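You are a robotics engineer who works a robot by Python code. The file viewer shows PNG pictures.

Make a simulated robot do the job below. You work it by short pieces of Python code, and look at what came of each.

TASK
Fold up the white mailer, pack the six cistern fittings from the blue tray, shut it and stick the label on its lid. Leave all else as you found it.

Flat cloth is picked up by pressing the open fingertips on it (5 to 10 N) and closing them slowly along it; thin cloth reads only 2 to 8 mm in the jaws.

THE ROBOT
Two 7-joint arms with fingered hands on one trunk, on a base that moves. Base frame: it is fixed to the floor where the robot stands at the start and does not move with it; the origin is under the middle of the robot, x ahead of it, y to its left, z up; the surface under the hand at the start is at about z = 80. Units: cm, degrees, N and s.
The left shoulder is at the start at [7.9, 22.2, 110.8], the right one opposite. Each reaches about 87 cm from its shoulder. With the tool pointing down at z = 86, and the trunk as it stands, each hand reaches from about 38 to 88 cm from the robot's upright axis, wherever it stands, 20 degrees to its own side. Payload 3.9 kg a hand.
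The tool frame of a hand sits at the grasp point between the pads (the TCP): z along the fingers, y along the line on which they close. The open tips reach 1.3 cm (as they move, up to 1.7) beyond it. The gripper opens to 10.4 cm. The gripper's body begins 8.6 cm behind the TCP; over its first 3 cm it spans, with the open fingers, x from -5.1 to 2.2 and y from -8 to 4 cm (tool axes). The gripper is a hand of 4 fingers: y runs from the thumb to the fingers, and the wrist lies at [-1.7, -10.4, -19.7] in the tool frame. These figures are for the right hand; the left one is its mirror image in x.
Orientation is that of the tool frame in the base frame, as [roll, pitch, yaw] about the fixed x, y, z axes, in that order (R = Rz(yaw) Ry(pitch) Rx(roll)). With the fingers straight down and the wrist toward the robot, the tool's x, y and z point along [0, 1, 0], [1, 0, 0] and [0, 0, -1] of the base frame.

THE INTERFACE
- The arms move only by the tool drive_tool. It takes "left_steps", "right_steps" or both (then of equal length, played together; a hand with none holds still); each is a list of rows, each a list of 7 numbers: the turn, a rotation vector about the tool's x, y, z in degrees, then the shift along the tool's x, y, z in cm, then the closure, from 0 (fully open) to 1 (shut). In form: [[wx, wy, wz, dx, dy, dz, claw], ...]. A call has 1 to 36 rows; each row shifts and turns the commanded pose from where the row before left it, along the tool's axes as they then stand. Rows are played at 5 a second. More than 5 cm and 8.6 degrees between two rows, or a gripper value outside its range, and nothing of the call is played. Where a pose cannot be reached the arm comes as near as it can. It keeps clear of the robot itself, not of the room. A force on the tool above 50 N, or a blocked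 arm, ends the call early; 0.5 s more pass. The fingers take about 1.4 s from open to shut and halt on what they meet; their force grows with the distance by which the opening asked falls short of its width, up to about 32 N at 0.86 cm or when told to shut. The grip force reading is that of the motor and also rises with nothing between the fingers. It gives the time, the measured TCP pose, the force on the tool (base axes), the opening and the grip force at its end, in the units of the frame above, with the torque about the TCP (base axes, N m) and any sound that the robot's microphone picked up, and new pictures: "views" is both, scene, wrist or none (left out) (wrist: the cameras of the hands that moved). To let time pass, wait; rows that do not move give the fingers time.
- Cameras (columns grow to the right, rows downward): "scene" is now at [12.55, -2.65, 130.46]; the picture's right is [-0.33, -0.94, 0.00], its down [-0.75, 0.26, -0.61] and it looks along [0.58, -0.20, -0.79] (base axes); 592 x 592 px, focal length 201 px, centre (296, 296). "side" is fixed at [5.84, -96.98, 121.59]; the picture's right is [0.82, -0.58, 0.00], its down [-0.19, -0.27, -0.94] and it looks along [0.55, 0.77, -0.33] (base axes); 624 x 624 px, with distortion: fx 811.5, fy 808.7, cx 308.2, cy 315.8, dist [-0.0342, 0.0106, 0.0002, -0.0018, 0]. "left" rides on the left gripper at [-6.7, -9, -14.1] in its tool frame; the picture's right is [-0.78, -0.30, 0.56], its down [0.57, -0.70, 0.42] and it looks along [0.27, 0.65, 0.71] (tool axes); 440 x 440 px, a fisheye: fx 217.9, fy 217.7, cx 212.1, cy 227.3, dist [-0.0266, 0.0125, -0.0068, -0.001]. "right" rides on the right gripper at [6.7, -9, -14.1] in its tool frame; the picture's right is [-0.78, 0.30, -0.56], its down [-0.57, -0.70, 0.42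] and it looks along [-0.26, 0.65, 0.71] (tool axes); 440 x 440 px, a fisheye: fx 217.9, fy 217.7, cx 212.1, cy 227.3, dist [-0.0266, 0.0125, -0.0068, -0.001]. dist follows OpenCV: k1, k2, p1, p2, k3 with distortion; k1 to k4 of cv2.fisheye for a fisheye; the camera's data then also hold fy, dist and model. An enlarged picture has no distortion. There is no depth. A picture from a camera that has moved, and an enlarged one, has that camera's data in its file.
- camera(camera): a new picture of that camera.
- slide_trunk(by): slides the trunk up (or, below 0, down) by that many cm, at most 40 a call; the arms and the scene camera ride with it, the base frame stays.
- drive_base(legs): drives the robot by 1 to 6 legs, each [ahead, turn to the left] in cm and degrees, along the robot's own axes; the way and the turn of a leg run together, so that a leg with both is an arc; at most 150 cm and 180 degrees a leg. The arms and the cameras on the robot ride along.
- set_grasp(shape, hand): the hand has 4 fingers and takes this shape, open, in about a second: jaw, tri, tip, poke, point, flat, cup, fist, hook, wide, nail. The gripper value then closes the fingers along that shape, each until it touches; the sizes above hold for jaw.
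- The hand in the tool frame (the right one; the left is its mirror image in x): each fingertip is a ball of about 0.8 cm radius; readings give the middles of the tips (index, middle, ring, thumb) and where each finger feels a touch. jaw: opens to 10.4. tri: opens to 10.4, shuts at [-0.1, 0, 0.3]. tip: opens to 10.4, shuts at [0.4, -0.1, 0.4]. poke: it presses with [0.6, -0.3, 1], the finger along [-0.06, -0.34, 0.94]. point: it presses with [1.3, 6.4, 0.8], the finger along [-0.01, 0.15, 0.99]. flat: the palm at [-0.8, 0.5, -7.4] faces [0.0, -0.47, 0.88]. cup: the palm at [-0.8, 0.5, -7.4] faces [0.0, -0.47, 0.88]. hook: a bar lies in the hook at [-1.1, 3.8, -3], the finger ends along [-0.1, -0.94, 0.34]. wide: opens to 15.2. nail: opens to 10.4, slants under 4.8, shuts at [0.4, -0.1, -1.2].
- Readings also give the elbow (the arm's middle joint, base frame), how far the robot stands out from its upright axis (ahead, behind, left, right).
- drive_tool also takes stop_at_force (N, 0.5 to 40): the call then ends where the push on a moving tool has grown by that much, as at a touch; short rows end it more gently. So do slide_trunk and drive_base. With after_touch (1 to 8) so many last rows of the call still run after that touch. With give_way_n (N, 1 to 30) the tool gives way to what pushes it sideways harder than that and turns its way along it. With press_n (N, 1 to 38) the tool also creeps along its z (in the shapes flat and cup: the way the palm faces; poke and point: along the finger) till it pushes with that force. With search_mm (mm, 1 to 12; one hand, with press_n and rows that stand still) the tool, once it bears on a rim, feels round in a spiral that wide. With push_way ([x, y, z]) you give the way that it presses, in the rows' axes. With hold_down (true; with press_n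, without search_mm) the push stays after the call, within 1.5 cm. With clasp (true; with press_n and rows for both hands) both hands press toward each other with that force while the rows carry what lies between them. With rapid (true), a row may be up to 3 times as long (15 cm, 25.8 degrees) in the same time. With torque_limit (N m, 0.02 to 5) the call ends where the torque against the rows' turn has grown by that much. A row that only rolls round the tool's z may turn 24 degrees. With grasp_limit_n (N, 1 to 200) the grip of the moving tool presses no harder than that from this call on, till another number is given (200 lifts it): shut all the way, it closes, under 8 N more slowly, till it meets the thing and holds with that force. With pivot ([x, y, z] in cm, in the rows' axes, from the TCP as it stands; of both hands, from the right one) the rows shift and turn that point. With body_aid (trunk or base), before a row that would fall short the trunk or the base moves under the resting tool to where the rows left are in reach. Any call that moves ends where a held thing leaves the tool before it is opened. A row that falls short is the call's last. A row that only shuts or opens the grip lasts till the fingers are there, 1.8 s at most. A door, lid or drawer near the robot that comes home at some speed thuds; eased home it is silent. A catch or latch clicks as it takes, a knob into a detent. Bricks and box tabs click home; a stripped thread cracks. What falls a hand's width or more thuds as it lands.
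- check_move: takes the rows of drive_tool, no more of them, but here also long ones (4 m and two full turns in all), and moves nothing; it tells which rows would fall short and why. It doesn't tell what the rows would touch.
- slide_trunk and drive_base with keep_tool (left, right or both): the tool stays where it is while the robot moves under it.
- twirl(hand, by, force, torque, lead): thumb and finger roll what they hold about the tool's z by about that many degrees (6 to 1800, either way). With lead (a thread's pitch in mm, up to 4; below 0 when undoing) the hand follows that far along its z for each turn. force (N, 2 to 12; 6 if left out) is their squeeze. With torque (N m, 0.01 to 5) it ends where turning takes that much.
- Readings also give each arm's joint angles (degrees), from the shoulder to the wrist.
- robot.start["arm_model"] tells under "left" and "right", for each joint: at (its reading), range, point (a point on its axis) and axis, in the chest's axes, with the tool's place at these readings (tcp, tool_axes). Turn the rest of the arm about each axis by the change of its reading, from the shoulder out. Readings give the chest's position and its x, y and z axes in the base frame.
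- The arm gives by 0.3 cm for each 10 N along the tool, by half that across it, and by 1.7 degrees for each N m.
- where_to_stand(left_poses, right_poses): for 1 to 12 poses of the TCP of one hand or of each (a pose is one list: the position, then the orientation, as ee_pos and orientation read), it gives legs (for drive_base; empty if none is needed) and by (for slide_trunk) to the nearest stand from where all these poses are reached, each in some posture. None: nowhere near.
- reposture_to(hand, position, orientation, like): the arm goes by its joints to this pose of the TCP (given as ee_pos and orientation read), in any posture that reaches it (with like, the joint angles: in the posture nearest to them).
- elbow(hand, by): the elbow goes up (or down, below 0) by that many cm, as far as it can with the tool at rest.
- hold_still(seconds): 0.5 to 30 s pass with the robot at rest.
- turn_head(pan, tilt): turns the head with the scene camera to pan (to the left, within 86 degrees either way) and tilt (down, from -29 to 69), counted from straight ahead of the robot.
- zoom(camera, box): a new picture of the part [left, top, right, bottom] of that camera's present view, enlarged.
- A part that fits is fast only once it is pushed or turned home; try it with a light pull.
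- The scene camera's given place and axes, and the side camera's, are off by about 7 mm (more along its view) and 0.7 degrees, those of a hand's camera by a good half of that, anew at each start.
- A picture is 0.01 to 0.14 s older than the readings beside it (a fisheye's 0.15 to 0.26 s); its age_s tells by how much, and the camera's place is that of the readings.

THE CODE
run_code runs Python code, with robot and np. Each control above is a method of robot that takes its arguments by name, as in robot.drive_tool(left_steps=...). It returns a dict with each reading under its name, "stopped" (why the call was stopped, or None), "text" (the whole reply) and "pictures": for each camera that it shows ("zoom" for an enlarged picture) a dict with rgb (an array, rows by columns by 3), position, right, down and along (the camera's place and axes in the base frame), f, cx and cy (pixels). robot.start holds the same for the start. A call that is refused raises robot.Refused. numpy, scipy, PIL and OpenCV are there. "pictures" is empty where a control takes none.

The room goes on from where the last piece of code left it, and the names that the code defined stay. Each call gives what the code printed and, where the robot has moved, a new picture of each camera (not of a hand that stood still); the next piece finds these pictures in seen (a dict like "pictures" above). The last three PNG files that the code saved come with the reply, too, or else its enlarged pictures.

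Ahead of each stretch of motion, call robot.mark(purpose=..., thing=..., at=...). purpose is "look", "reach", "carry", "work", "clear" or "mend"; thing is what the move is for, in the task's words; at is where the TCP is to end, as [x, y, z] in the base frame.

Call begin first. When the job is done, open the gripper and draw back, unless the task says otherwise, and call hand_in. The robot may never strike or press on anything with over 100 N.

Request:
begin()

```text
The code runs in /workdir/runs/start0.
time_s: 0.0
left_ee_pos: [51.85, 10.35, 94.54]
left_orientation: [-180.0, 0.0, 90.1]
left_force: [0.7, 0.1, 0.8]
left_torque: [-0.02, 0.01, 0.0]
left_grip_width: 10.38
left_finger_force: 0.1
left_shape: jaw
left_fingertips: [[-1.32, 5.91, 0.26], [1.13, 6.05, 0.41], [3.49, 5.99, -0.03], [-0.08, -6.01, 0.08]]
left_joint angles: [26.9, -0.8, -20.0, 123.5, -8.3, -114.2, 23.4]
left_elbow: [22.68, 19.95, 85.94]
right_ee_pos: [50.32, -33.61, 101.29]
right_orientation: [-179.9, -0.1, 90.0]
right_force: [-0.5, 0.3, -0.2]
right_torque: [-0.02, -0.01, 0.02]
right_grip_width: 10.35
right_finger_force: 0.1
right_shape: jaw
right_fingertips: [[1.2, 5.83, 0.35], [-1.14, 6.03, 0.44], [-3.45, 5.94, 0.02], [-0.02, -5.99, 0.1]]
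right_joint angles: [19.6, 48.2, 11.5, 130.8, 49.6, -107.9, 28.2]
right_elbow: [18.42, -43.68, 94.08]
trunk travel left (down, up): [-55.9, 38.1]
robot x, y, heading: [-0.25, 0.03, 0.0]
stands out: [59.6, 23.5, 28.6, 51.5]
chest position: [0.12, 0.02, 110.5]
chest axes: [[1.0, 0.0, -0.0002], [0.0, 1.0, 0.0001], [0.0002, -0.0001, 1.0]]
head pan, tilt: [-19.3, 52.3]
at 0 s; pictures: scene, right, left, side
```

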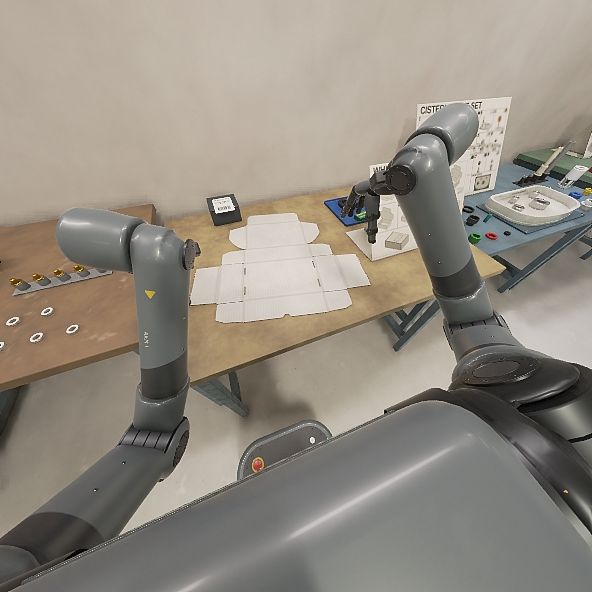

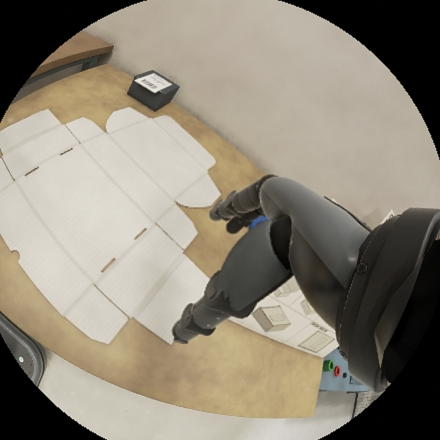

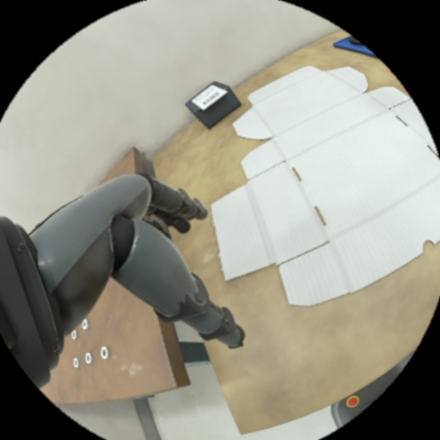

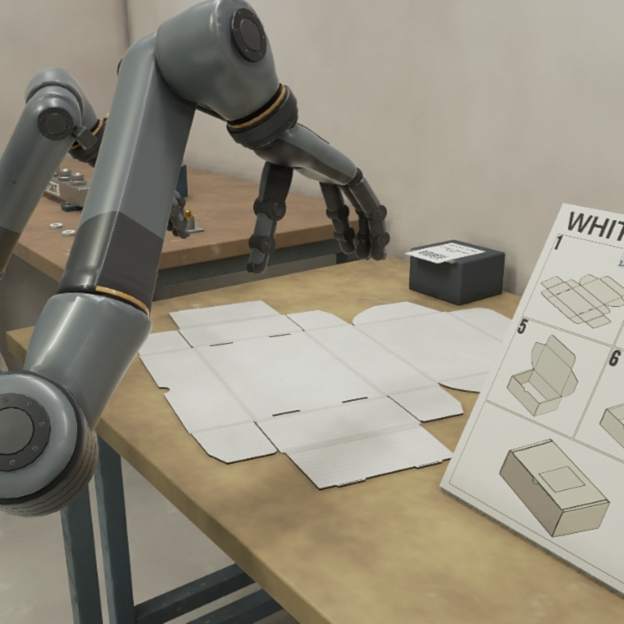

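```python
from PIL import Image
import cv2
print(robot.start.keys())
print(robot.start['arm_model'])
def save(p,name,scale=1):
    im=Image.fromarray(p['rgb'])
    if scale!=1: im=im.resize((int(im.width*scale),int(im.height*scale)),Image.LANCZOS)
    im.save(name)
z1=robot.zoom(camera='scene',box=[180,170,390,380]); print(z1['text'])
z2=robot.zoom(camera='scene',box=[310,90,520,300])
z3=robot.zoom(camera='side',box=[400,190,624,624]); print(z3['text'])
for z in (z1,z2,z3):
    p=z['pictures']['zoom']; print({k:(v if k!='rgb' else v.shape) for k,v in p.items()})
```

```text
dict_keys(['stopped', 'text', 'time_s', 'left_ee_pos', 'left_orientation', 'left_force', 'left_torque', 'left_grip_width', 'left_finger_force', 'left_shape', 'left_fingertips', 'left_joint angles', 'left_elbow', 'right_ee_pos', 'right_orientation', 'right_force', 'right_torque', 'right_grip_width', 'right_finger_force', 'right_shape', 'right_fingertips', 'right_joint angles', 'right_elbow', 'trunk travel left (down, up)', 'robot x, y, heading', 'stands out', 'chest position', 'chest axes', 'head pan, tilt', 'pictures', 'arm_model'])
{'left': {'at': [26.86, -0.84, -20.02, 123.52, -8.35, -114.22, 23.39], 'range': [[-66.0, 170.0], [-23.0, 147.0], [-147.0, 147.0], [2.0, 144.0], [-164.0, 164.0], [-115.0, 115.0], [-172.0, 172.0]], 'point': [[6.98, 15.37, 0.01], [7.91, 22.25, 0.22], [11.64, 21.86, -7.61], [22.69, 19.56, -24.67], [29.66, 14.74, -17.18], [41.38, 11.99, 3.56], [44.69, 11.99, -0.84]], 'axis': [[0.0, -0.9554, -0.2954], [0.8921, -0.1335, 0.4318], [-0.4297, 0.0451, 0.9018], [-0.4368, -0.8845, -0.1639], [-0.4215, 0.3622, -0.8313], [-0.3168, -0.9178, -0.2393], [-0.6019, -0.0004, 0.7986]], 'slides': [False, False, False, False, False, False, False], 'tcp': [51.82, 10.32, -16.1], 'tool_axes': [[-0.0003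, 1.0, 0.0003], [1.0, 0.0003, 0.0001], [0.0001, 0.0003, -1.0]]}, 'right': {'at': [19.59, 48.17, 11.46, 130.85, 49.6, -107.92, 28.17], 'range': [[-66.0, 170.0], [-23.0, 147.0], [-147.0, 147.0], [2.0, 144.0], [-164.0, 164.0], [-115.0, 115.0], [-172.0, 172.0]], 'point': [[6.98, -15.34, 0.01], [7.67, -22.26, 0.12], [10.17, -28.6, -5.25], [18.64, -43.49, -16.43], [26.3, -40.3, -8.75], [39.85, -35.31, 10.39], [43.16, -35.31, 6.0]], 'axis': [[0.0, -0.9553, 0.2956], [-0.9421, -0.0991, -0.3205], [0.2876, -0.7305, -0.6194], [-0.3564, -0.6819, 0.6387], [0.4844, 0.4497, 0.7504], [0.3774, -0.8812, 0.2845], [0.6019, 0.0, -0.7986]], 'slides': [False, False, False, False, False, False, False], 'tcp': [50.3, -33.63, -9.26], 'tool_axes': [[-0.0004, 1.0, -0.0004], [1.0, 0.0004, 0.0001], [0.0001, -0.0004, -1.0]]}}
2.82 times; it has an f, cx and cy of its own
1.42 times; it has an f, cx and cy of its own
{'position': array([ 12.55,  -2.65, 130.46]), 'right': array([-0.3305, -0.9438,  0.    ]), 'down': array([-0.7468,  0.2616, -0.6114]), 'along': array([ 0.5771, -0.202 , -0.7913]), 'f': 566.0, 'cx': 327.0, 'cy': 355.2, 'age_s': 0.082, 'rgb': (592, 592, 3)}
{'position': array([ 12.55,  -2.65, 130.46]), 'right': array([-0.3305, -0.9438,  0.    ]), 'down': array([-0.7468,  0.2616, -0.6114]), 'along': array([ 0.5771, -0.202 , -0.7913]), 'f': 566.0, 'cx': -39.5, 'cy': 580.7, 'age_s': 0.082, 'rgb': (592, 592, 3)}
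{'position': array([  5.84, -96.98, 121.59]), 'right': array([ 0.8166, -0.5772,  0.    ]), 'down': array([-0.1901, -0.2689, -0.9442]), 'along': array([ 0.545 ,  0.771 , -0.3293]), 'f': 1151.4, 'cx': 167.1, 'cy': 180.4, 'age_s': 0.105, 'rgb': (624, 624, 3)}
at 0 s; pictures: 002_zoom.png, 003_zoom.png, 004_zoom.png
```

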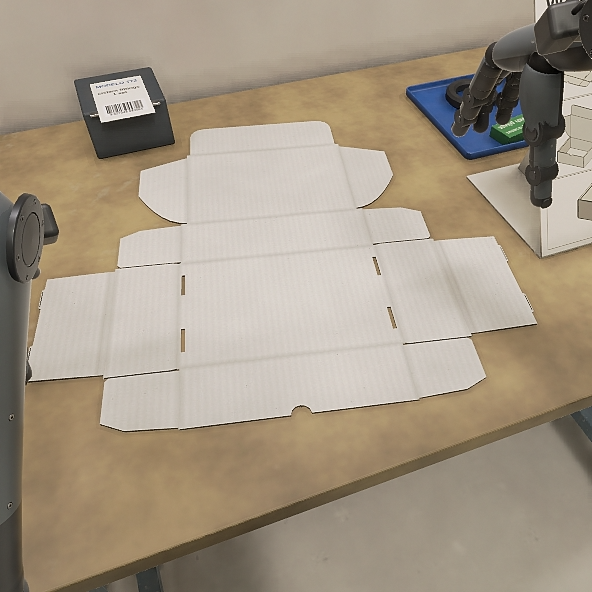

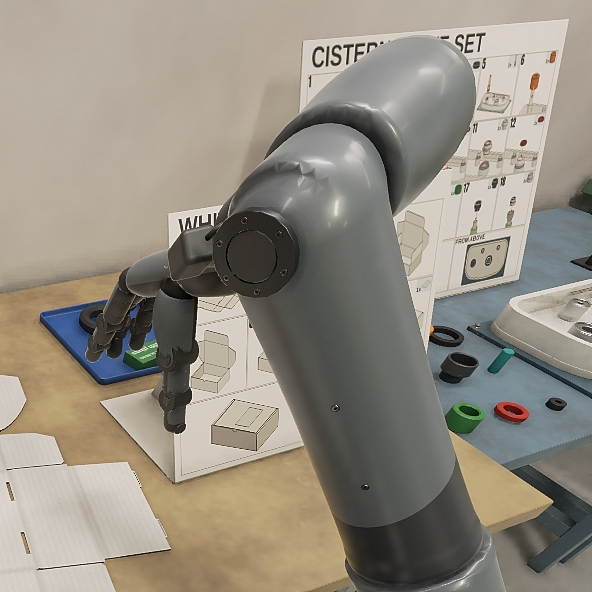

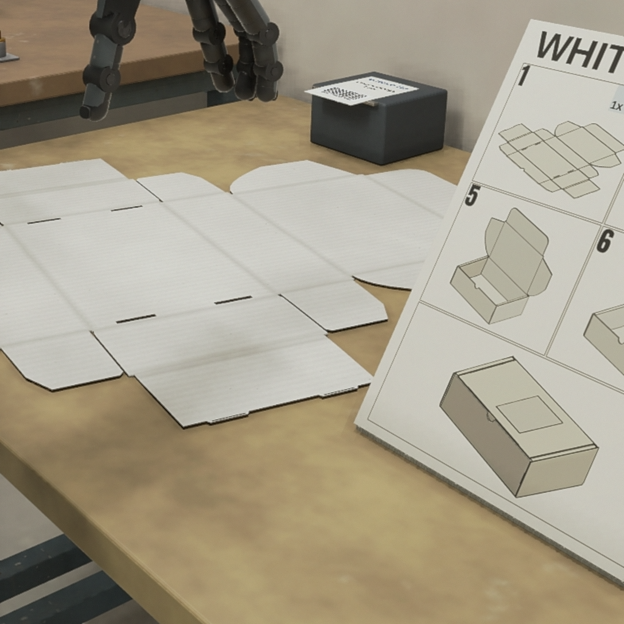

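```python
from PIL import ImageDraw
from scipy.spatial.transform import Rotation as Rot
def proj(p,X):
    X=np.atleast_2d(np.array(X,float))
    d=X-np.array(p['position'])
    x=d@np.array(p['right']);y=d@np.array(p['down']);z=d@np.array(p['along'])
    fx=p['f'];fy=p.get('fy',p['f'])
    if p.get('model','')=='fisheye' or (p.get('dist') is not None and len(p['dist'])==4):
        r=np.hypot(x,y);th=np.arctan2(r,z);k=p['dist']
        td=th*(1+k[0]*th**2+k[1]*th**4+k[2]*th**6+k[3]*th**8)
        u=fx*td*x/np.maximum(r,1e-9)+p['cx'];v=fy*td*y/np.maximum(r,1e-9)+p['cy']
    else:
        a=x/z;b=y/z
        if p.get('dist') is not None:
            k1,k2,p1,p2,k3=p['dist'];r2=a*a+b*b;c=1+k1*r2+k2*r2**2+k3*r2**3
            a,b=a*c+2*p1*a*b+p2*(r2+2*a*a),b*c+p1*(r2+2*b*b)+2*p2*a*b
        u=fx*a+p['cx'];v=fy*b+p['cy']
        u=np.where(z>0,u,-1e4)
    return np.stack([u,v],-1)
def ray(p,uv):
    u,v=uv;fx=p['f'];fy=p.get('fy',p['f'])
    a=(u-p['cx'])/fx;b=(v-p['cy'])/fy
    if p.get('dist') is not None and len(p['dist'])==4:
        td=np.hypot(a,b);k=p['dist'];th=td
        for _ in range(20): th=td/(1+k[0]*th**2+k[1]*th**4+k[2]*th**6+k[3]*th**8)
        d=np.array([np.sin(th)*a/max(td,1e-9),np.sin(th)*b/max(td,1e-9),np.cos(th)])
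    elif p.get('dist') is not None:
        K=np.array([[fx,0,p['cx']],[0,fy,p['cy']],[0,0,1]])
        q=cv2.undistortPoints(np.array([[[u,v]]],float),K,np.array(p['dist'],float))[0,0];d=np.array([q[0],q[1],1])
    else: d=np.array([a,b,1])
    w=d[0]*np.array(p['right'])+d[1]*np.array(p['down'])+d[2]*np.array(p['along'])
    return np.array(p['position'],float),w/np.linalg.norm(w)
def bp(p,uv,z=80):
    o,d=ray(p,uv);return o+d*(z-o[2])/d[2]
def tri(*pairs):
    A=np.zeros((3,3));b=np.zeros(3);R=[ray(p,uv) for p,uv in pairs]
    for o,d in R:
        M=np.eye(3)-np.outer(d,d);A+=M;b+=M@o
    X=np.linalg.solve(A,b)
    return X,[round(float(np.linalg.norm(np.cross(X-o,d))),2) for o,d in R]
def ortho(p,xr,yr,z=80,s=15,grid=5):
    xs=np.arange(xr[1],xr[0],-1/s);ys=np.arange(yr[1],yr[0],-1/s)
    XX,YY=np.meshgrid(xs,ys,indexing='ij')
    uv=proj(p,np.stack([XX.ravel(),YY.ravel(),np.full(XX.size,z)],-1)).reshape(XX.shape+(2,)).astype(np.float32)
    im=Image.fromarray(cv2.remap(p['rgb'],uv[...,0],uv[...,1],cv2.INTER_CUBIC))
    d=ImageDraw.Draw(im,'RGBA')
    if grid:
        for x in np.arange(np.ceil(xr[0]/grid)*grid,xr[1],grid):
            r=(xr[1]-x)*s;d.line([(0,r),(im.width,r)],fill=(255,0,0,60));d.text((2,r),'%g'%x,fill=(255,0,0,255))
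        for y in np.arange(np.ceil(yr[0]/grid)*grid,yr[1],grid):
            c=(yr[1]-y)*s;d.line([(c,0),(c,im.height)],fill=(255,0,0,60));d.text((c+2,2),'%g'%y,fill=(255,0,0,255))
    return im
S0=robot.start['pictures']
print({k:{a:b for a,b in v.items() if a!='rgb'} for k,v in S0.items()})
Z1=z1['pictures']['zoom']
ortho(Z1,(35,100),(-45,20),80,15).save('o1.png')
ortho(S0['side'],(35,100),(-45,20),80,15).save('o2.png')
ortho(S0['right'],(35,100),(-45,20),80,15).save('o3.png')
```

```text
{'scene': {'position': array([ 12.55,  -2.65, 130.46]), 'right': array([-0.3305, -0.9438,  0.    ]), 'down': array([-0.7468,  0.2616, -0.6114]), 'along': array([ 0.5771, -0.202 , -0.7913]), 'f': 200.8, 'cx': 296.0, 'cy': 296.0, 'age_s': 0.082}, 'right': {'position': array([ 41.48, -26.95, 115.41]), 'right': array([ 0.2969, -0.7765,  0.5559]), 'down': array([-0.7013, -0.5723, -0.425 ]), 'along': array([ 0.6481, -0.2637, -0.7145]), 'f': 217.9, 'cx': 212.1, 'cy': 227.3, 'fy': 217.7, 'dist': array([-0.0266,  0.0125, -0.0068, -0.001 ]), 'model': 'fisheye', 'age_s': 0.184}, 'left': {'position': array([ 42.85,   3.68, 108.45]), 'right': array([-0.2959, -0.776 , -0.5569]), 'down': array([-0.7019,  0.5722, -0.4243]), 'along': array([ 0.648 ,  0.2653, -0.714 ]), 'f': 217.9, 'cx': 212.1, 'cy': 227.3, 'fy': 217.7, 'dist': array([-0.0266,  0.0125, -0.0068, -0.001 ]), 'model': 'fisheye', 'age_s': 0.21}, 'side': {'position': array([  5.84, -96.98, 121.59]), 'right': array([ 0.8166, -0.5772,  0.    ]), 'down': array([-0.1901, -0.2689, -0.9442]), 'along': array([ 0.545 ,  0.771 , -0.3293]), 'f': 811.5, 'cx': 308.2, 'cy': 315.8, 'fy': 808.7, 'dist': array([-0.0342,  0.0106,  0.0002, -0.0018,  0.    ]), 'model': 'radial', 'age_s': 0.105}}
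at 0 s; pictures: o1.png, o2.png, o3.png
```

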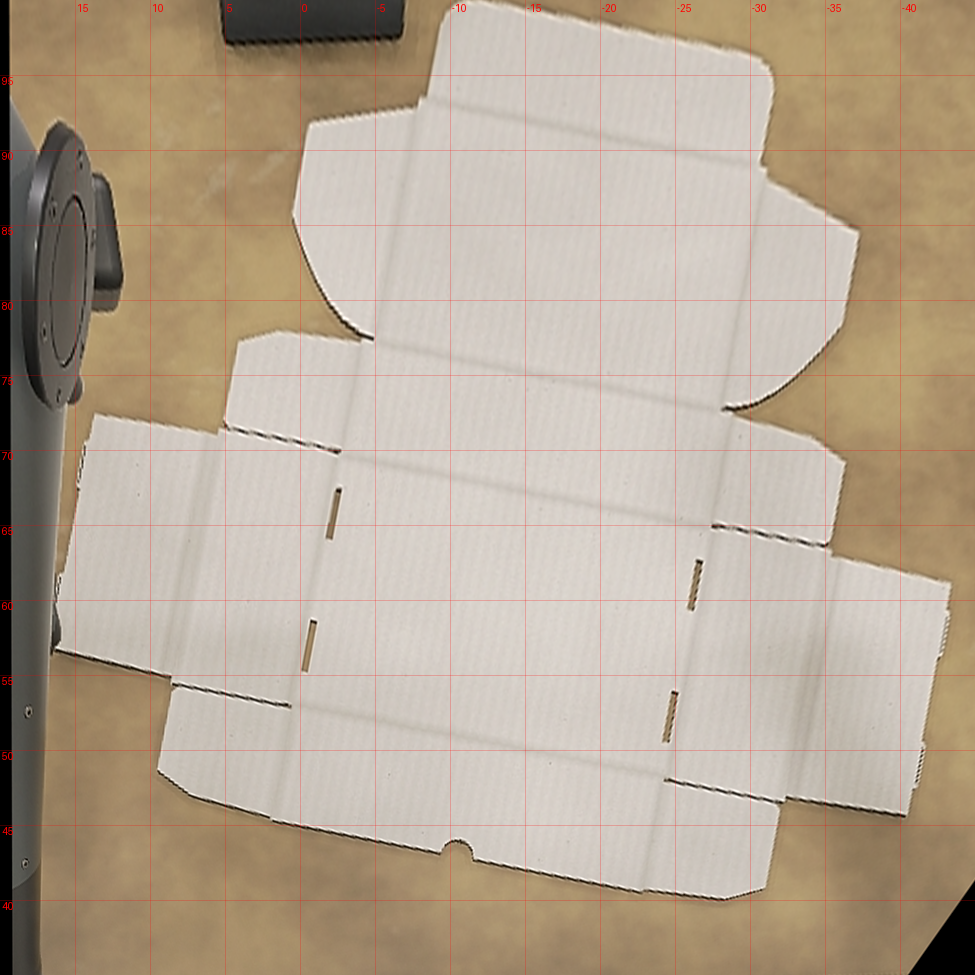

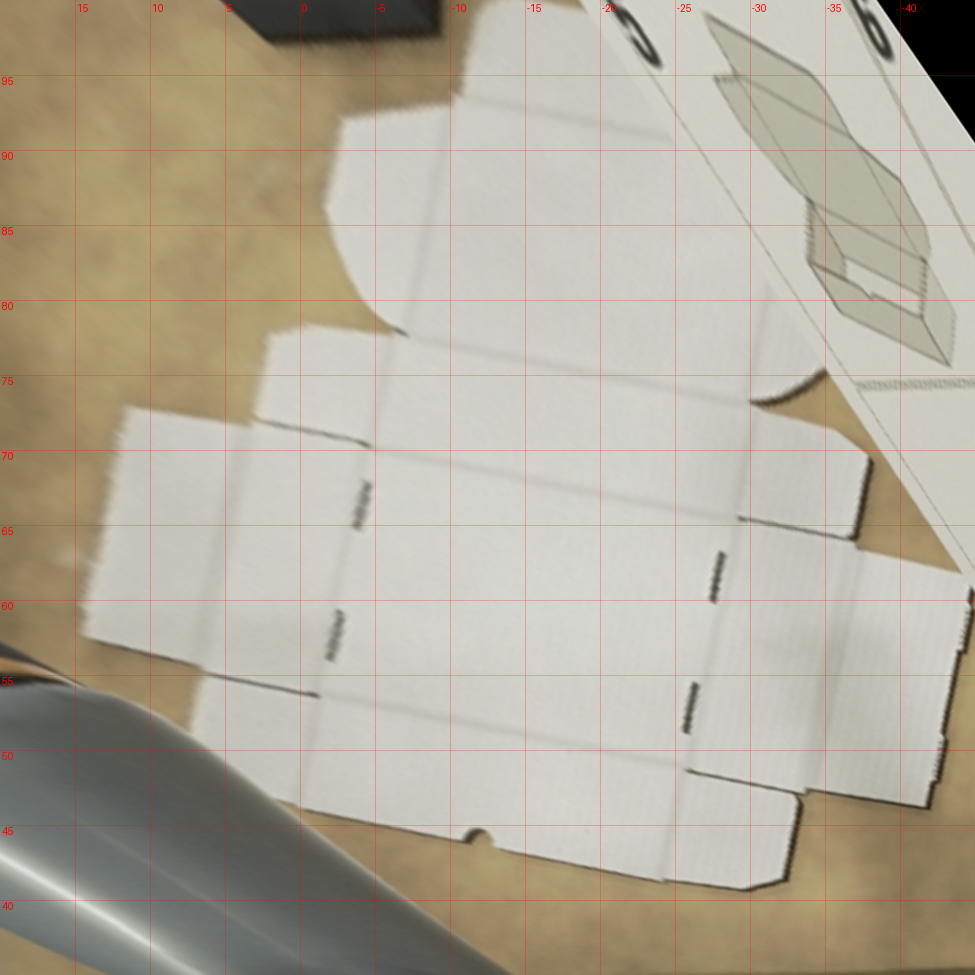

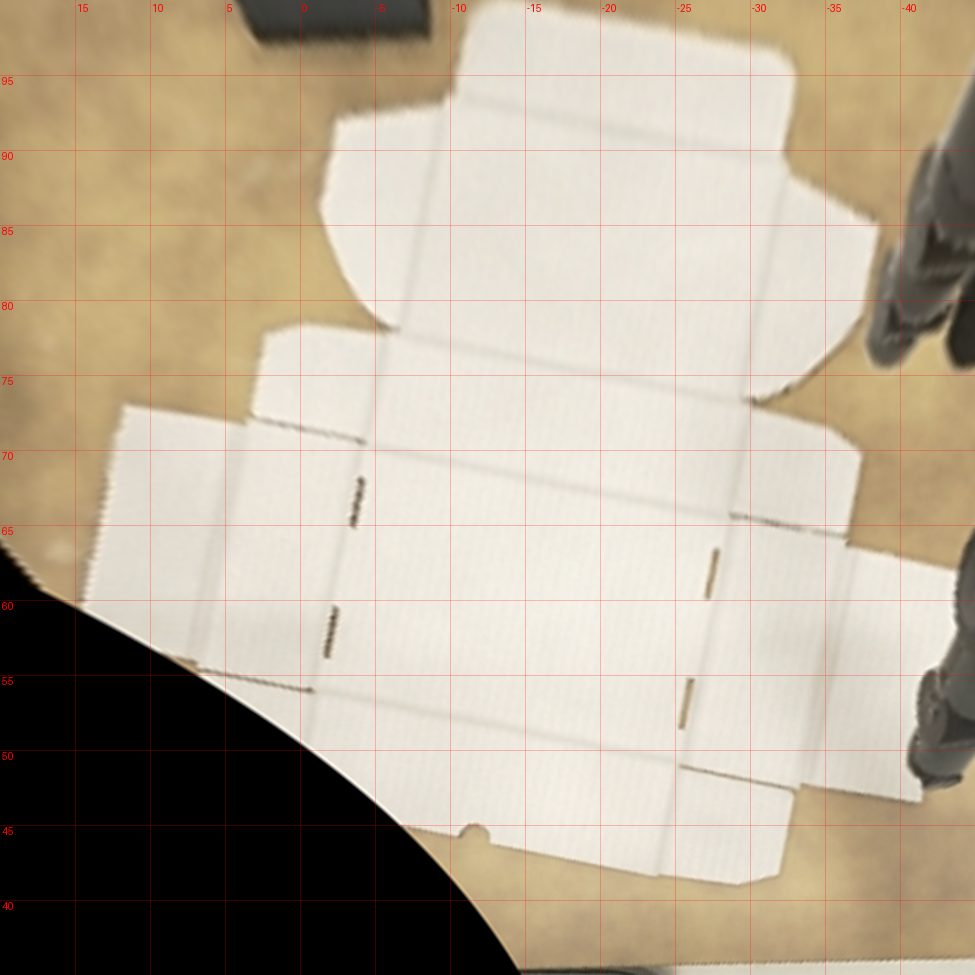

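```python
zs1=robot.zoom(camera='side',box=[130,280,330,480])['pictures']['zoom']
zs2=robot.zoom(camera='side',box=[250,340,470,560])['pictures']['zoom']
zs3=robot.zoom(camera='side',box=[390,210,520,340])['pictures']['zoom']
```

```text
at 0 s; pictures: 005_zoom.png, 006_zoom.png, 007_zoom.png
```

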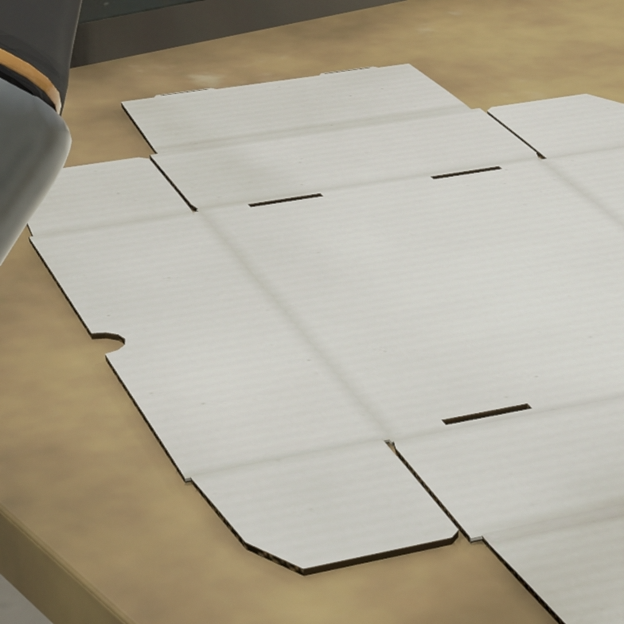

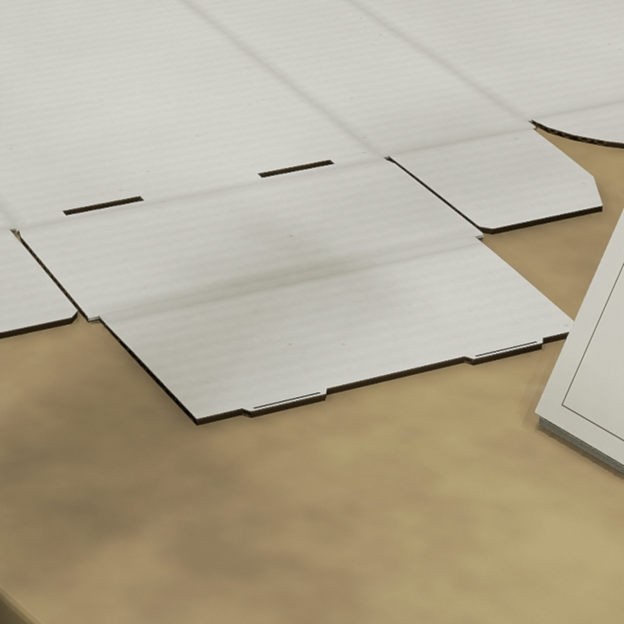

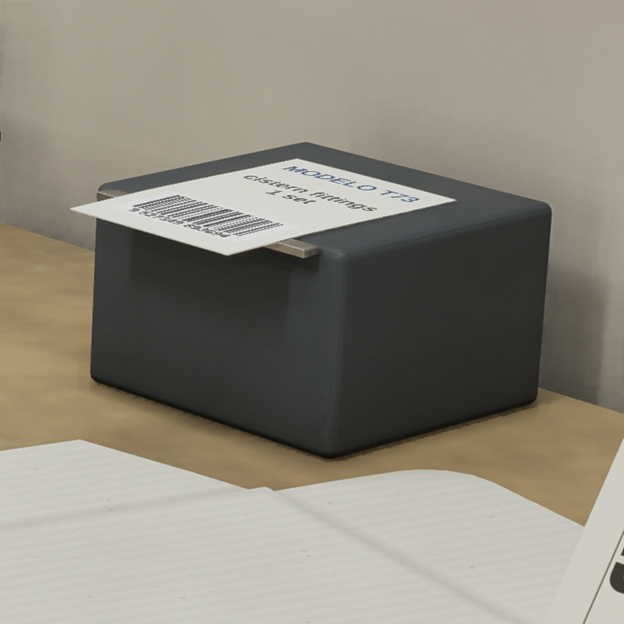

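```python
zc1=robot.zoom(camera='scene',box=[180,165,280,265])['pictures']['zoom']
zc2=robot.zoom(camera='scene',box=[315,170,415,270])['pictures']['zoom']
zr1=robot.zoom(camera='right',box=[200,220,380,400])['pictures']['zoom']
```

```text
at 0 s; pictures: 008_zoom.png, 009_zoom.png, 010_zoom.png
```

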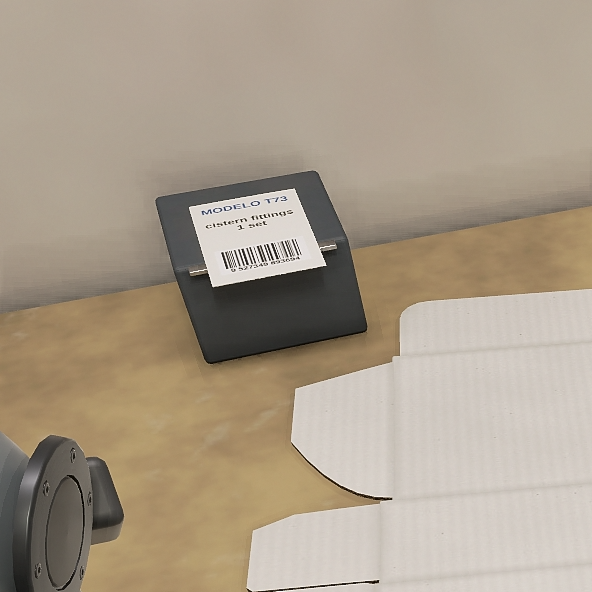

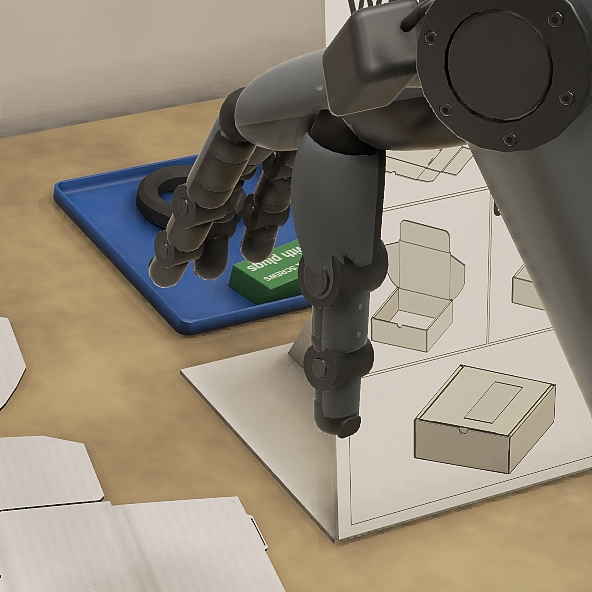

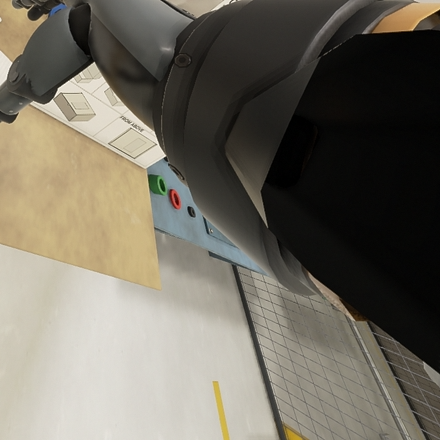

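```python
import copy
from scipy.optimize import least_squares
def orthoA(p,c,half,z=80.3,s=20):
    n=int(2*half*s)
    xs=c[0]+half-np.arange(n)/s;ys=c[1]+half-np.arange(n)/s
    XX,YY=np.meshgrid(xs,ys,indexing='ij')
    uv=proj(p,np.stack([XX.ravel(),YY.ravel(),np.full(XX.size,z)],-1)).reshape(XX.shape+(2,)).astype(np.float32)
    return cv2.remap(p['rgb'],uv[...,0],uv[...,1],cv2.INTER_CUBIC)
def feat(im):
    im=im.astype(np.float32); f=im[...,2]/ (cv2.GaussianBlur(im[...,2],(0,0),40)+1)
    return cv2.GaussianBlur(f,(0,0),2.0)
px=lambda c,r:np.array([100-r/15,20-c/15])
F={'slotFL':px(309,646),'slotBL':px(333,514),'slotFR':px(670,717),'slotBR':px(695,585),'notch':px(457,848),
 'earFL':px(165,778),'earFR':px(750,893),'earBL':px(245,342),'earBR':px(835,452),'wingL':px(310,123),'wingR':px(858,233),
 'tuckL':px(445,10),'tuckR':px(768,62),'sideLB':px(95,416),'sideRF':px(906,814),'notchL':px(368,338),'notchR':px(728,410)}
cams={'scene':Z1,'side':S0['side'],'right':S0['right'],'left':S0['left']}
obs={}
for k,xy in F.items():
    uv=proj(Z1,[xy[0],xy[1],80])[0]; X=bp(Z1,uv,80.3)
    obs[k]={'scene':uv}
    T=feat(orthoA(Z1,X,5))[50:150,50:150]
    for c in ['side','right','left']:
        I=feat(orthoA(cams[c],X,5))
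        r=cv2.matchTemplate(I,T,cv2.TM_CCOEFF_NORMED);_,m,_,loc=cv2.minMaxLoc(r)
        d=np.array([-(loc[1]-50)/20,-(loc[0]-50)/20])
        print(k,c,round(m,2),d,end=' | ')
        if m>0.85: obs[k][c]=proj(cams[c],[X[0]+d[0],X[1]+d[1],80.3])[0]
    print()
```

```text
slotFL side 0.92 [ 0.55 -2.45] | slotFL right 0.97 [ 0.95 -1.65] | slotFL left 0.96 [ 1.2  -1.15] | 
slotBL side 0.88 [ 0.35 -2.5 ] | slotBL right 0.97 [ 0.8  -1.75] | slotBL left 0.95 [ 1.4  -1.25] | 
slotFR side 0.97 [ 0.45 -1.95] | slotFR right 0.97 [ 1.  -1.2] | slotFR left 0.15 [2.5 1.6] | 
slotBR side 0.97 [ 0.4 -2.1] | slotBR right 0.97 [ 0.8  -1.25] | slotBR left 0.89 [ 1.2  -1.45] | 
notch side 0.94 [ 0.65 -2.  ] | notch right 0.66 [ 1.2  -1.45] | notch left 0.63 [1.65 2.5 ] | 
earFL side 0.8 [ 2.1 -2.5] | earFL right 0.0 [2.5 2.5] | earFL left 0.98 [ 1.05 -1.05] | 
earFR side 0.94 [ 0.55 -1.7 ] | earFR right 0.98 [ 1.1 -1. ] | earFR left 0.0 [2.5 2.5] | 
earBL side 0.91 [ 0.2 -2.5] | earBL right 0.97 [ 0.55 -2.  ] | earBL left 0.96 [ 1.65 -1.2 ] | 
earBR side 0.76 [ 0.3  -2.05] | earBR right 0.98 [ 0.7  -1.25] | earBR left 0.91 [ 1.45 -1.8 ] | 
wingL side 0.85 [ 0.05 -2.5 ] | wingL right 0.95 [ 0.3  -2.05] | wingL left 0.92 [ 2.15 -1.35] | 
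wingR side 0.71 [2.15 2.5 ] | wingR right 0.92 [ 0.45 -1.4 ] | wingR left 0.89 [ 1.95 -2.15] | 
tuckL side 0.6 [ 0.  -2.5] | tuckL right 0.93 [ 0.2  -1.95] | tuckL left 0.84 [ 2.5 -1.8] | 
tuckR side 0.52 [1.25 2.5 ] | tuckR right 0.95 [ 0.4  -1.55] | tuckR left 0.84 [ 2.35 -2.25] | 
sideLB side 0.73 [ 0.45 -2.5 ] | sideLB right 0.82 [ 0.75 -2.2 ] | sideLB left 0.54 [ 1.6  -1.25] | 
sideRF side 0.93 [ 0.45 -1.75] | sideRF right 0.62 [ 0.95 -0.65] | sideRF left 0.0 [2.5 2.5] | 
notchL side 0.92 [ 0.35 -2.5 ] | notchL right 0.93 [ 0.55 -1.9 ] | notchL left 0.89 [ 1.6  -1.35] | 
notchR side 0.94 [ 0.3  -2.35] | notchR right 0.93 [ 0.6 -1.4] | notchR left 0.9 [ 1.5 -1.6] |
at 0 s; pictures: none, as the robot has not moved
```

```python
obs={}
for k,xy in F.items():
    uv=proj(Z1,[xy[0],xy[1],80])[0]; X=bp(Z1,uv,80.3)
    obs[k]={'scene':uv}
    T=feat(orthoA(Z1,X,5))[50:150,50:150]
    for c,off in [('side',(0.4,-2.3)),('right',(0.7,-1.6)),('left',(1.5,-1.4))]:
        X2=X+np.array([off[0],off[1],0])
        I=feat(orthoA(cams[c],X2,5))[25:175,25:175]
        r=cv2.matchTemplate(I,T,cv2.TM_CCOEFF_NORMED);_,m,_,loc=cv2.minMaxLoc(r)
        d=np.array([-(loc[1]-25)/20,-(loc[0]-25)/20])
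        if m>0.88 and abs(d).max()<1.2: obs[k][c]=proj(cams[c],[X2[0]+d[0],X2[1]+d[1],80.3])[0]
print({k:list(v) for k,v in obs.items()})
def Rof(o): return Rot.from_euler('xyz',o,degrees=True).as_matrix()
def tipsW(r,h): return np.array(r[h+'_ee_pos'])+np.array(r[h+'_fingertips'])@Rof(r[h+'_orientation']).T
def overlay(p,pts,name,rad=0.8,col=(255,0,0),scale=1):
    im=Image.fromarray(p['rgb']).resize((p['rgb'].shape[1]*scale,p['rgb'].shape[0]*scale),Image.LANCZOS);d=ImageDraw.Draw(im)
    for X in pts:
        u,v=(proj(p,X)[0]+0.5)*scale-0.5;r=rad*p['f']/np.linalg.norm(np.array(X)-p['position'])*scale
        d.ellipse([u-r,v-r,u+r,v+r],outline=col)
    im.save(name);return im
zs4=robot.zoom(camera='side',box=[160,160,400,400])['pictures']['zoom']
T=np.vstack([tipsW(robot.start,'right'),tipsW(robot.start,'left')])
overlay(zc2,T,'a.png',scale=2);overlay(zs4,T,'b.png',scale=2)
im1=overlay(S0['right'],T[:4],'c.png',scale=2);im2=overlay(S0['left'],T[4:],'c.png',scale=2)
Image.fromarray(np.hstack([np.array(im1),np.array(im2)])).save('c.png')
```

```text
{'slotFL': ['scene', 'side', 'right', 'left'], 'slotBL': ['scene', 'side', 'right', 'left'], 'slotFR': ['scene', 'side', 'right'], 'slotBR': ['scene', 'side', 'right', 'left'], 'notch': ['scene', 'side'], 'earFL': ['scene', 'left'], 'earFR': ['scene', 'side', 'right'], 'earBL': ['scene', 'side', 'right', 'left'], 'earBR': ['scene', 'right'], 'wingL': ['scene', 'side', 'right', 'left'], 'wingR': ['scene', 'right', 'left'], 'tuckL': ['scene', 'side', 'right'], 'tuckR': ['scene', 'right'], 'sideLB': ['scene'], 'sideRF': ['scene', 'side'], 'notchL': ['scene', 'side', 'right', 'left'], 'notchR': ['scene', 'side', 'right', 'left']}
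at 0 s; pictures: a.png, b.png, c.png
```

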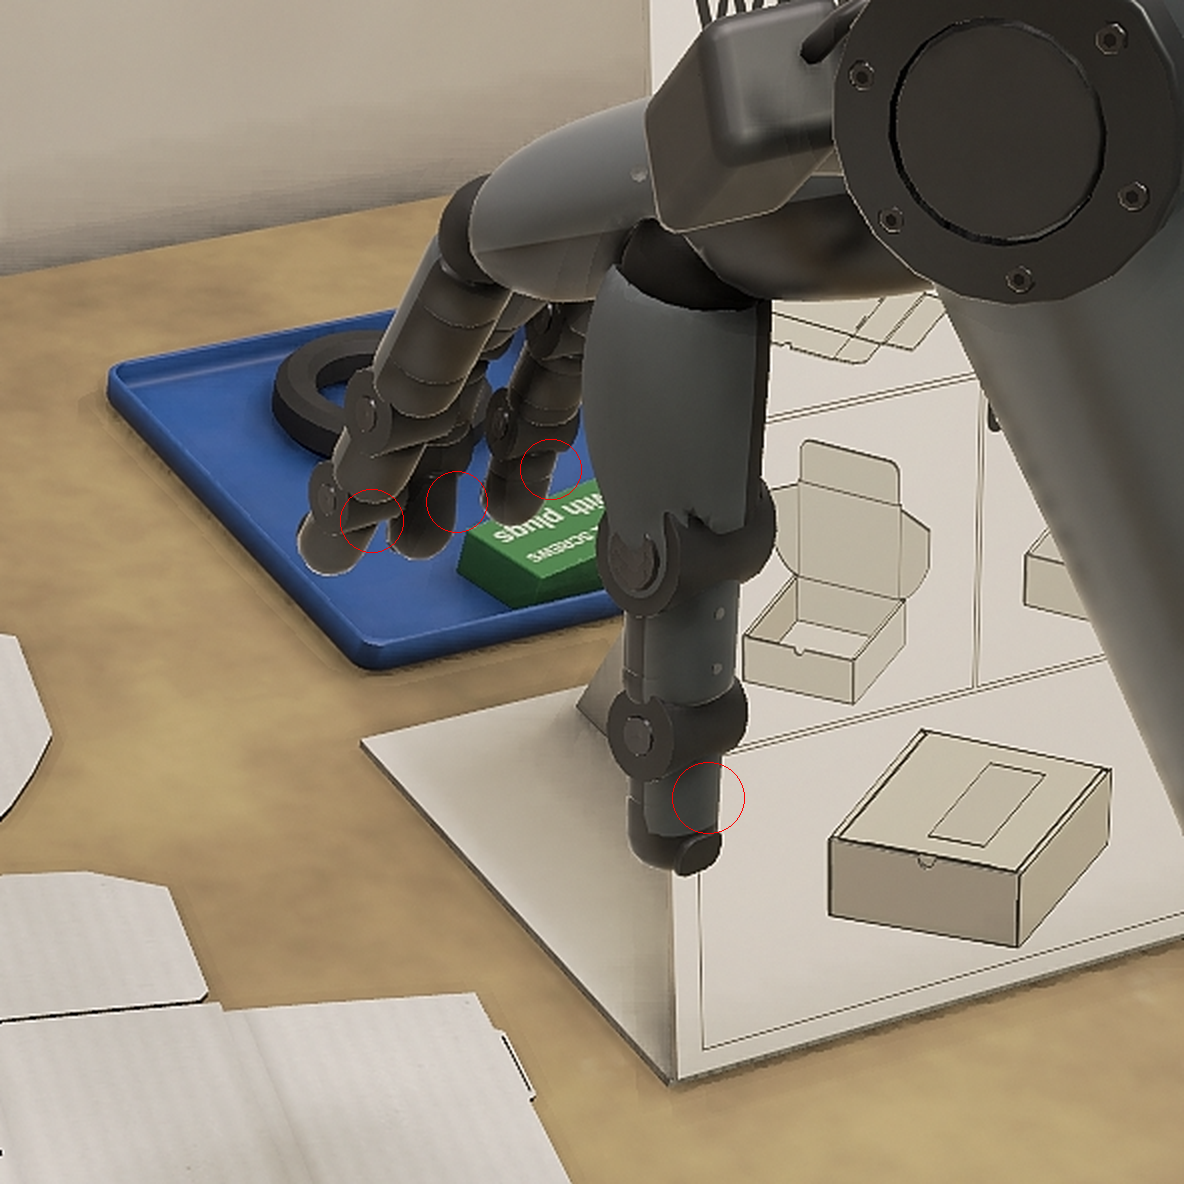

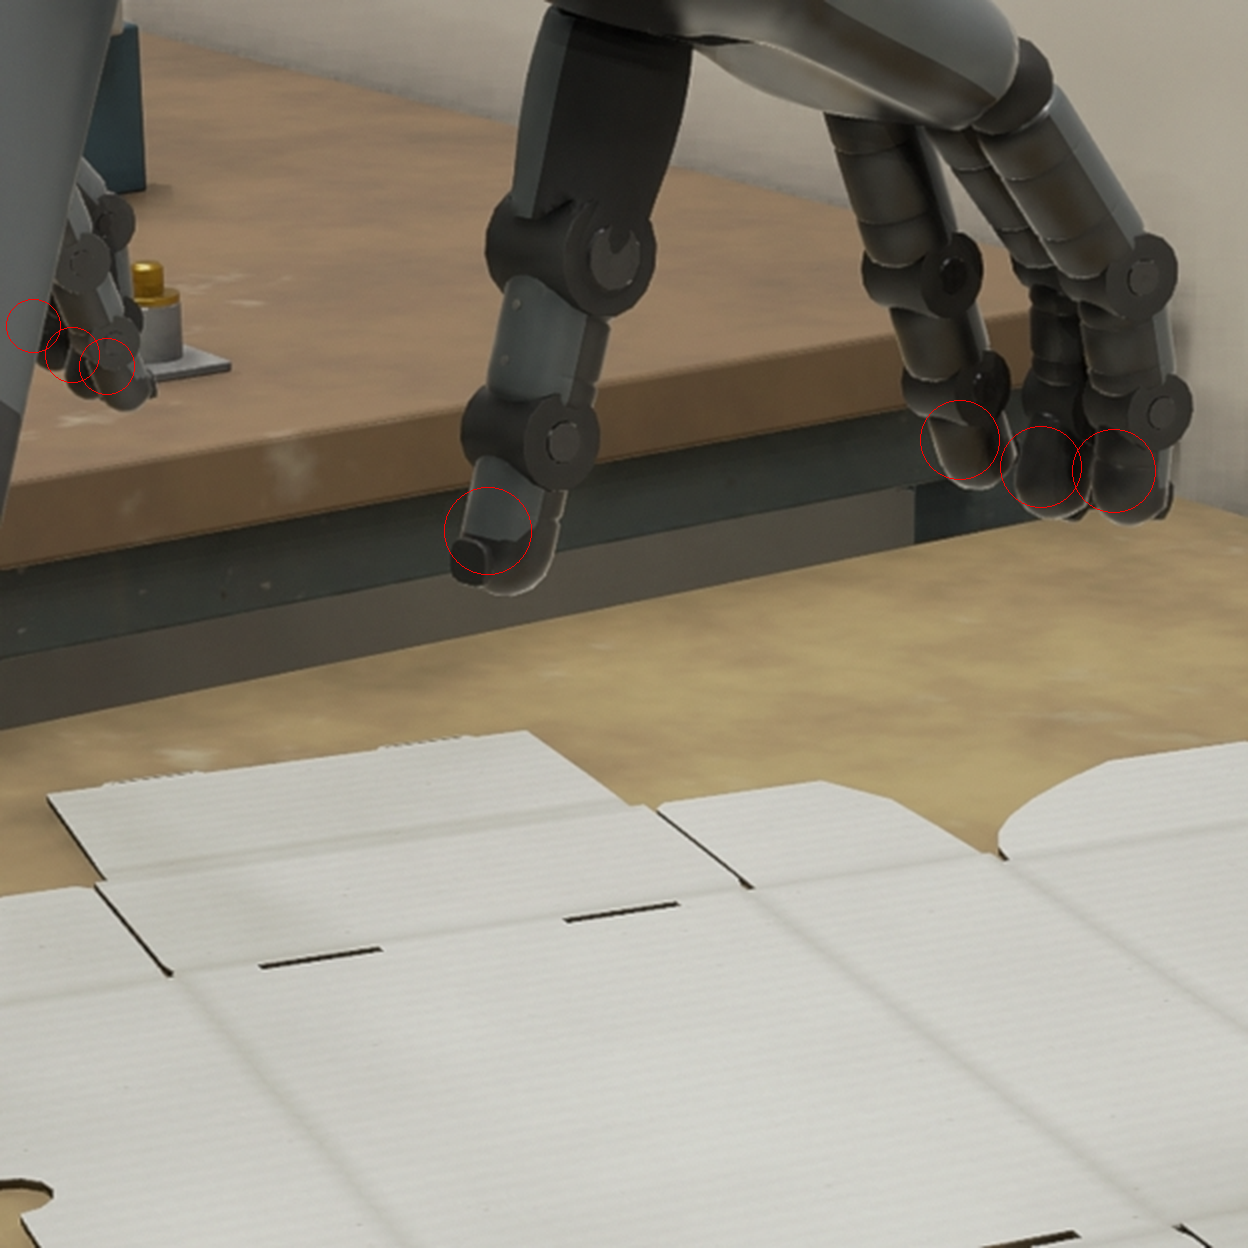

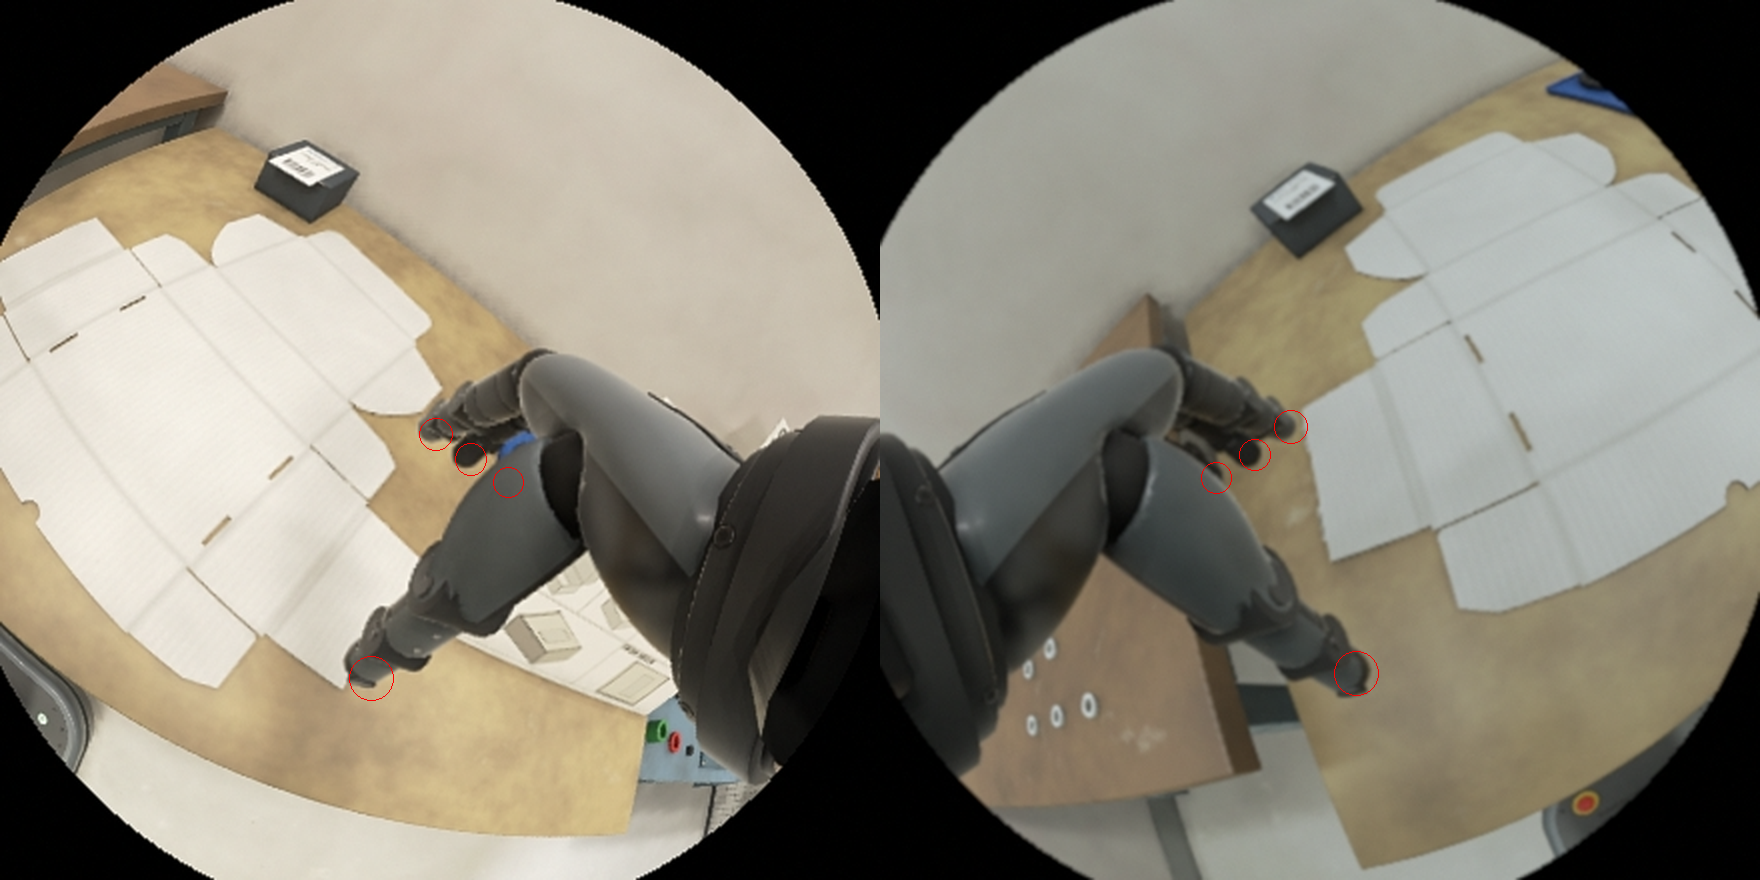

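```python
def corr(p,c):
    # c: dpos (cam axes, cm), rotvec (cam axes, deg)
    q=dict(p);A=np.array([p['right'],p['down'],p['along']],float).T
    q['position']=np.array(p['position'])+A@c[:3]
    B=A@Rot.from_rotvec(np.radians(c[3:6])).as_matrix()
    q['right'],q['down'],q['along']=B.T
    return q
h=lambda u,v:np.array([(u+.5)/2-.5,(v+.5)/2-.5])
known=[('scene',zc2,T[0],h(329,543)),('scene',zc2,T[1],h(419,527)),('scene',zc2,T[2],h(511,492)),('scene',zc2,T[3],h(667,835)),
('side',zs4,T[0],h(973,449)),('side',zs4,T[1],h(1052,480)),('side',zs4,T[2],h(1128,482)),('side',zs4,T[3],h(510,553)),('side',zs4,T[4],h(124,382)),
('right',S0['right'],T[0],h(435,430)),('right',S0['right'],T[1],h(467,453)),('right',S0['right'],T[3],h(366,667)),
('left',S0['left'],T[4],h(406,424)),('left',S0['left'],T[5],h(370,453)),('left',S0['left'],T[7],h(470,673))]
names=['scene','side','right','left'];keys=[k for k in obs if len(obs[k])>1]
def res(x):
    C={n:x[6*i:6*i+6] for i,n in enumerate(names)};zt=x[24];P=x[25:].reshape(-1,3);r=[]
    for n in names:
        s=(0.5,0.5,0.9,0.5,0.5,0.5) if n in('scene','side') else (0.3,0.3,0.5,0.3,0.3,0.3)
        r+=list(C[n]/np.array(s))
    for k,X in zip(keys,P):
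        r.append((X[2]-zt)/(0.05 if k.startswith('slot') else 0.3))
        for n,uv in obs[k].items():
            q=corr(cams[n],C[n]);dist=np.linalg.norm(X-q['position'])
            r+=list((proj(q,X)[0]-uv)*dist/q['f']/0.08)
    for n,p,X,uv in known:
        q=corr(p,C[n]);dist=np.linalg.norm(X-q['position'])
        r+=list((proj(q,X)[0]-uv)*dist/q['f']/0.12)
    r.append((zt-80.3)/0.7)
    return np.array(r)
x0=np.concatenate([np.zeros(24),[80.3]]+[bp(Z1,obs[k]['scene'],80.3)+[.7,-1.5,0] for k in keys])
sol=least_squares(res,x0,loss='soft_l1')
CC={n:sol.x[6*i:6*i+6] for i,n in enumerate(names)}
np.set_printoptions(precision=2,suppress=True,linewidth=160)
print(CC,sol.x[24],np.sqrt(np.mean(sol.fun**2)))
PP=dict(zip(keys,sol.x[25:].reshape(-1,3)))
for k in PP:print(k,PP[k])
c=np.mean([PP[k] for k in PP if k.startswith('slot')],0)
e=PP['slotFL']+PP['slotBL']-PP['slotFR']-PP['slotBR'];yaw=np.degrees(np.arctan2(-e[0],e[1]));print(c,yaw,np.linalg.norm(e)/2)
```

```text
{'scene': array([ 0.48, -0.57,  0.5 ,  0.19,  0.41,  0.28]), 'side': array([-0.07,  0.06, -0.23,  0.22, -0.15,  0.03]), 'right': array([ 0.22,  0.31, -0.78,  0.17, -0.01,  0.17]), 'left': array([ 0.14,  0.05,  0.03, -0.24,  0.38,  0.31])} 80.2900305153123 0.4467924948119248
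slotFL [57.42 -1.86 80.29]
slotBL [66.18 -3.53 80.29]
slotFR [ 52.56 -25.77  80.3 ]
slotBR [ 61.32 -27.52  80.29]
notch [ 43.92 -11.57  80.32]
earFL [48.66  7.75 80.32]
earFR [ 40.82 -30.97  80.31]
earBL [77.61  2.22 80.3 ]
earBR [ 70.15 -36.94  80.31]
wingL [92.2  -2.22 80.29]
wingR [ 84.75 -38.65  80.3 ]
tuckL [ 99.98 -11.26  80.17]
tuckR [ 96.25 -32.75  80.3 ]
sideRF [ 45.99 -41.45  80.3 ]
notchL [77.85 -5.99 80.28]
notchR [ 73.06 -29.88  80.2 ]
[ 59.37 -14.67  80.29] -11.47240964934394 24.439248332751593
at 0 s; pictures: none, as the robot has not moved
```

```python
def C(p,n): return corr(p,CC[n])
class Fr:
    # box frame: a = ahead (front->back), b = left
    def __init__(s,x,y,yaw): s.o=np.array([x,y,0.]);s.yaw=yaw;s.R=Rot.from_euler('z',yaw,degrees=True).as_matrix()
    def w(s,p): return s.o+np.array(p,float)@s.R.T
    def l(s,p): return (np.array(p,float)-s.o)@s.R
B=Fr(59.37,-14.67,-11.3)
def orthoB(p,ar,br,z=80.3,s=20,grid=2,fr=None):
    fr=fr or B
    xs=np.arange(ar[1],ar[0],-1/s);ys=np.arange(br[1],br[0],-1/s)
    XX,YY=np.meshgrid(xs,ys,indexing='ij')
    uv=proj(p,fr.w(np.stack([XX.ravel(),YY.ravel(),np.full(XX.size,z)],-1))).reshape(XX.shape+(2,)).astype(np.float32)
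    im=Image.fromarray(cv2.remap(p['rgb'],uv[...,0],uv[...,1],cv2.INTER_CUBIC))
    d=ImageDraw.Draw(im,'RGBA')
    if grid:
        for x in np.arange(np.ceil(ar[0]/grid)*grid,ar[1],grid):
            r=(ar[1]-x)*s;d.line([(0,r),(im.width,r)],fill=(255,0,0,35));d.text((2,r),'%g'%x,fill=(200,0,0,255))
        for y in np.arange(np.ceil(br[0]/grid)*grid,br[1],grid):
            c=(br[1]-y)*s;d.line([(c,0),(c,im.height)],fill=(255,0,0,35));d.text((c+2,2),'%g'%y,fill=(200,0,0,255))
    return im
orthoB(C(Z1,'scene'),(-26,46),(-36,36),s=20).save('a.png')
zb=robot.zoom(camera='scene',box=[285,225,385,325])['pictures']['zoom']
orthoB(C(zb,'scene'),(-18,18),(-32,-6),s=36,grid=1).save('b.png')
ortho(C(S0['scene'],'scene'),(20,125),(-110,50),80,8,grid=10).save('c.png')
```

```text
at 0 s; pictures: a.png, b.png, c.png
```

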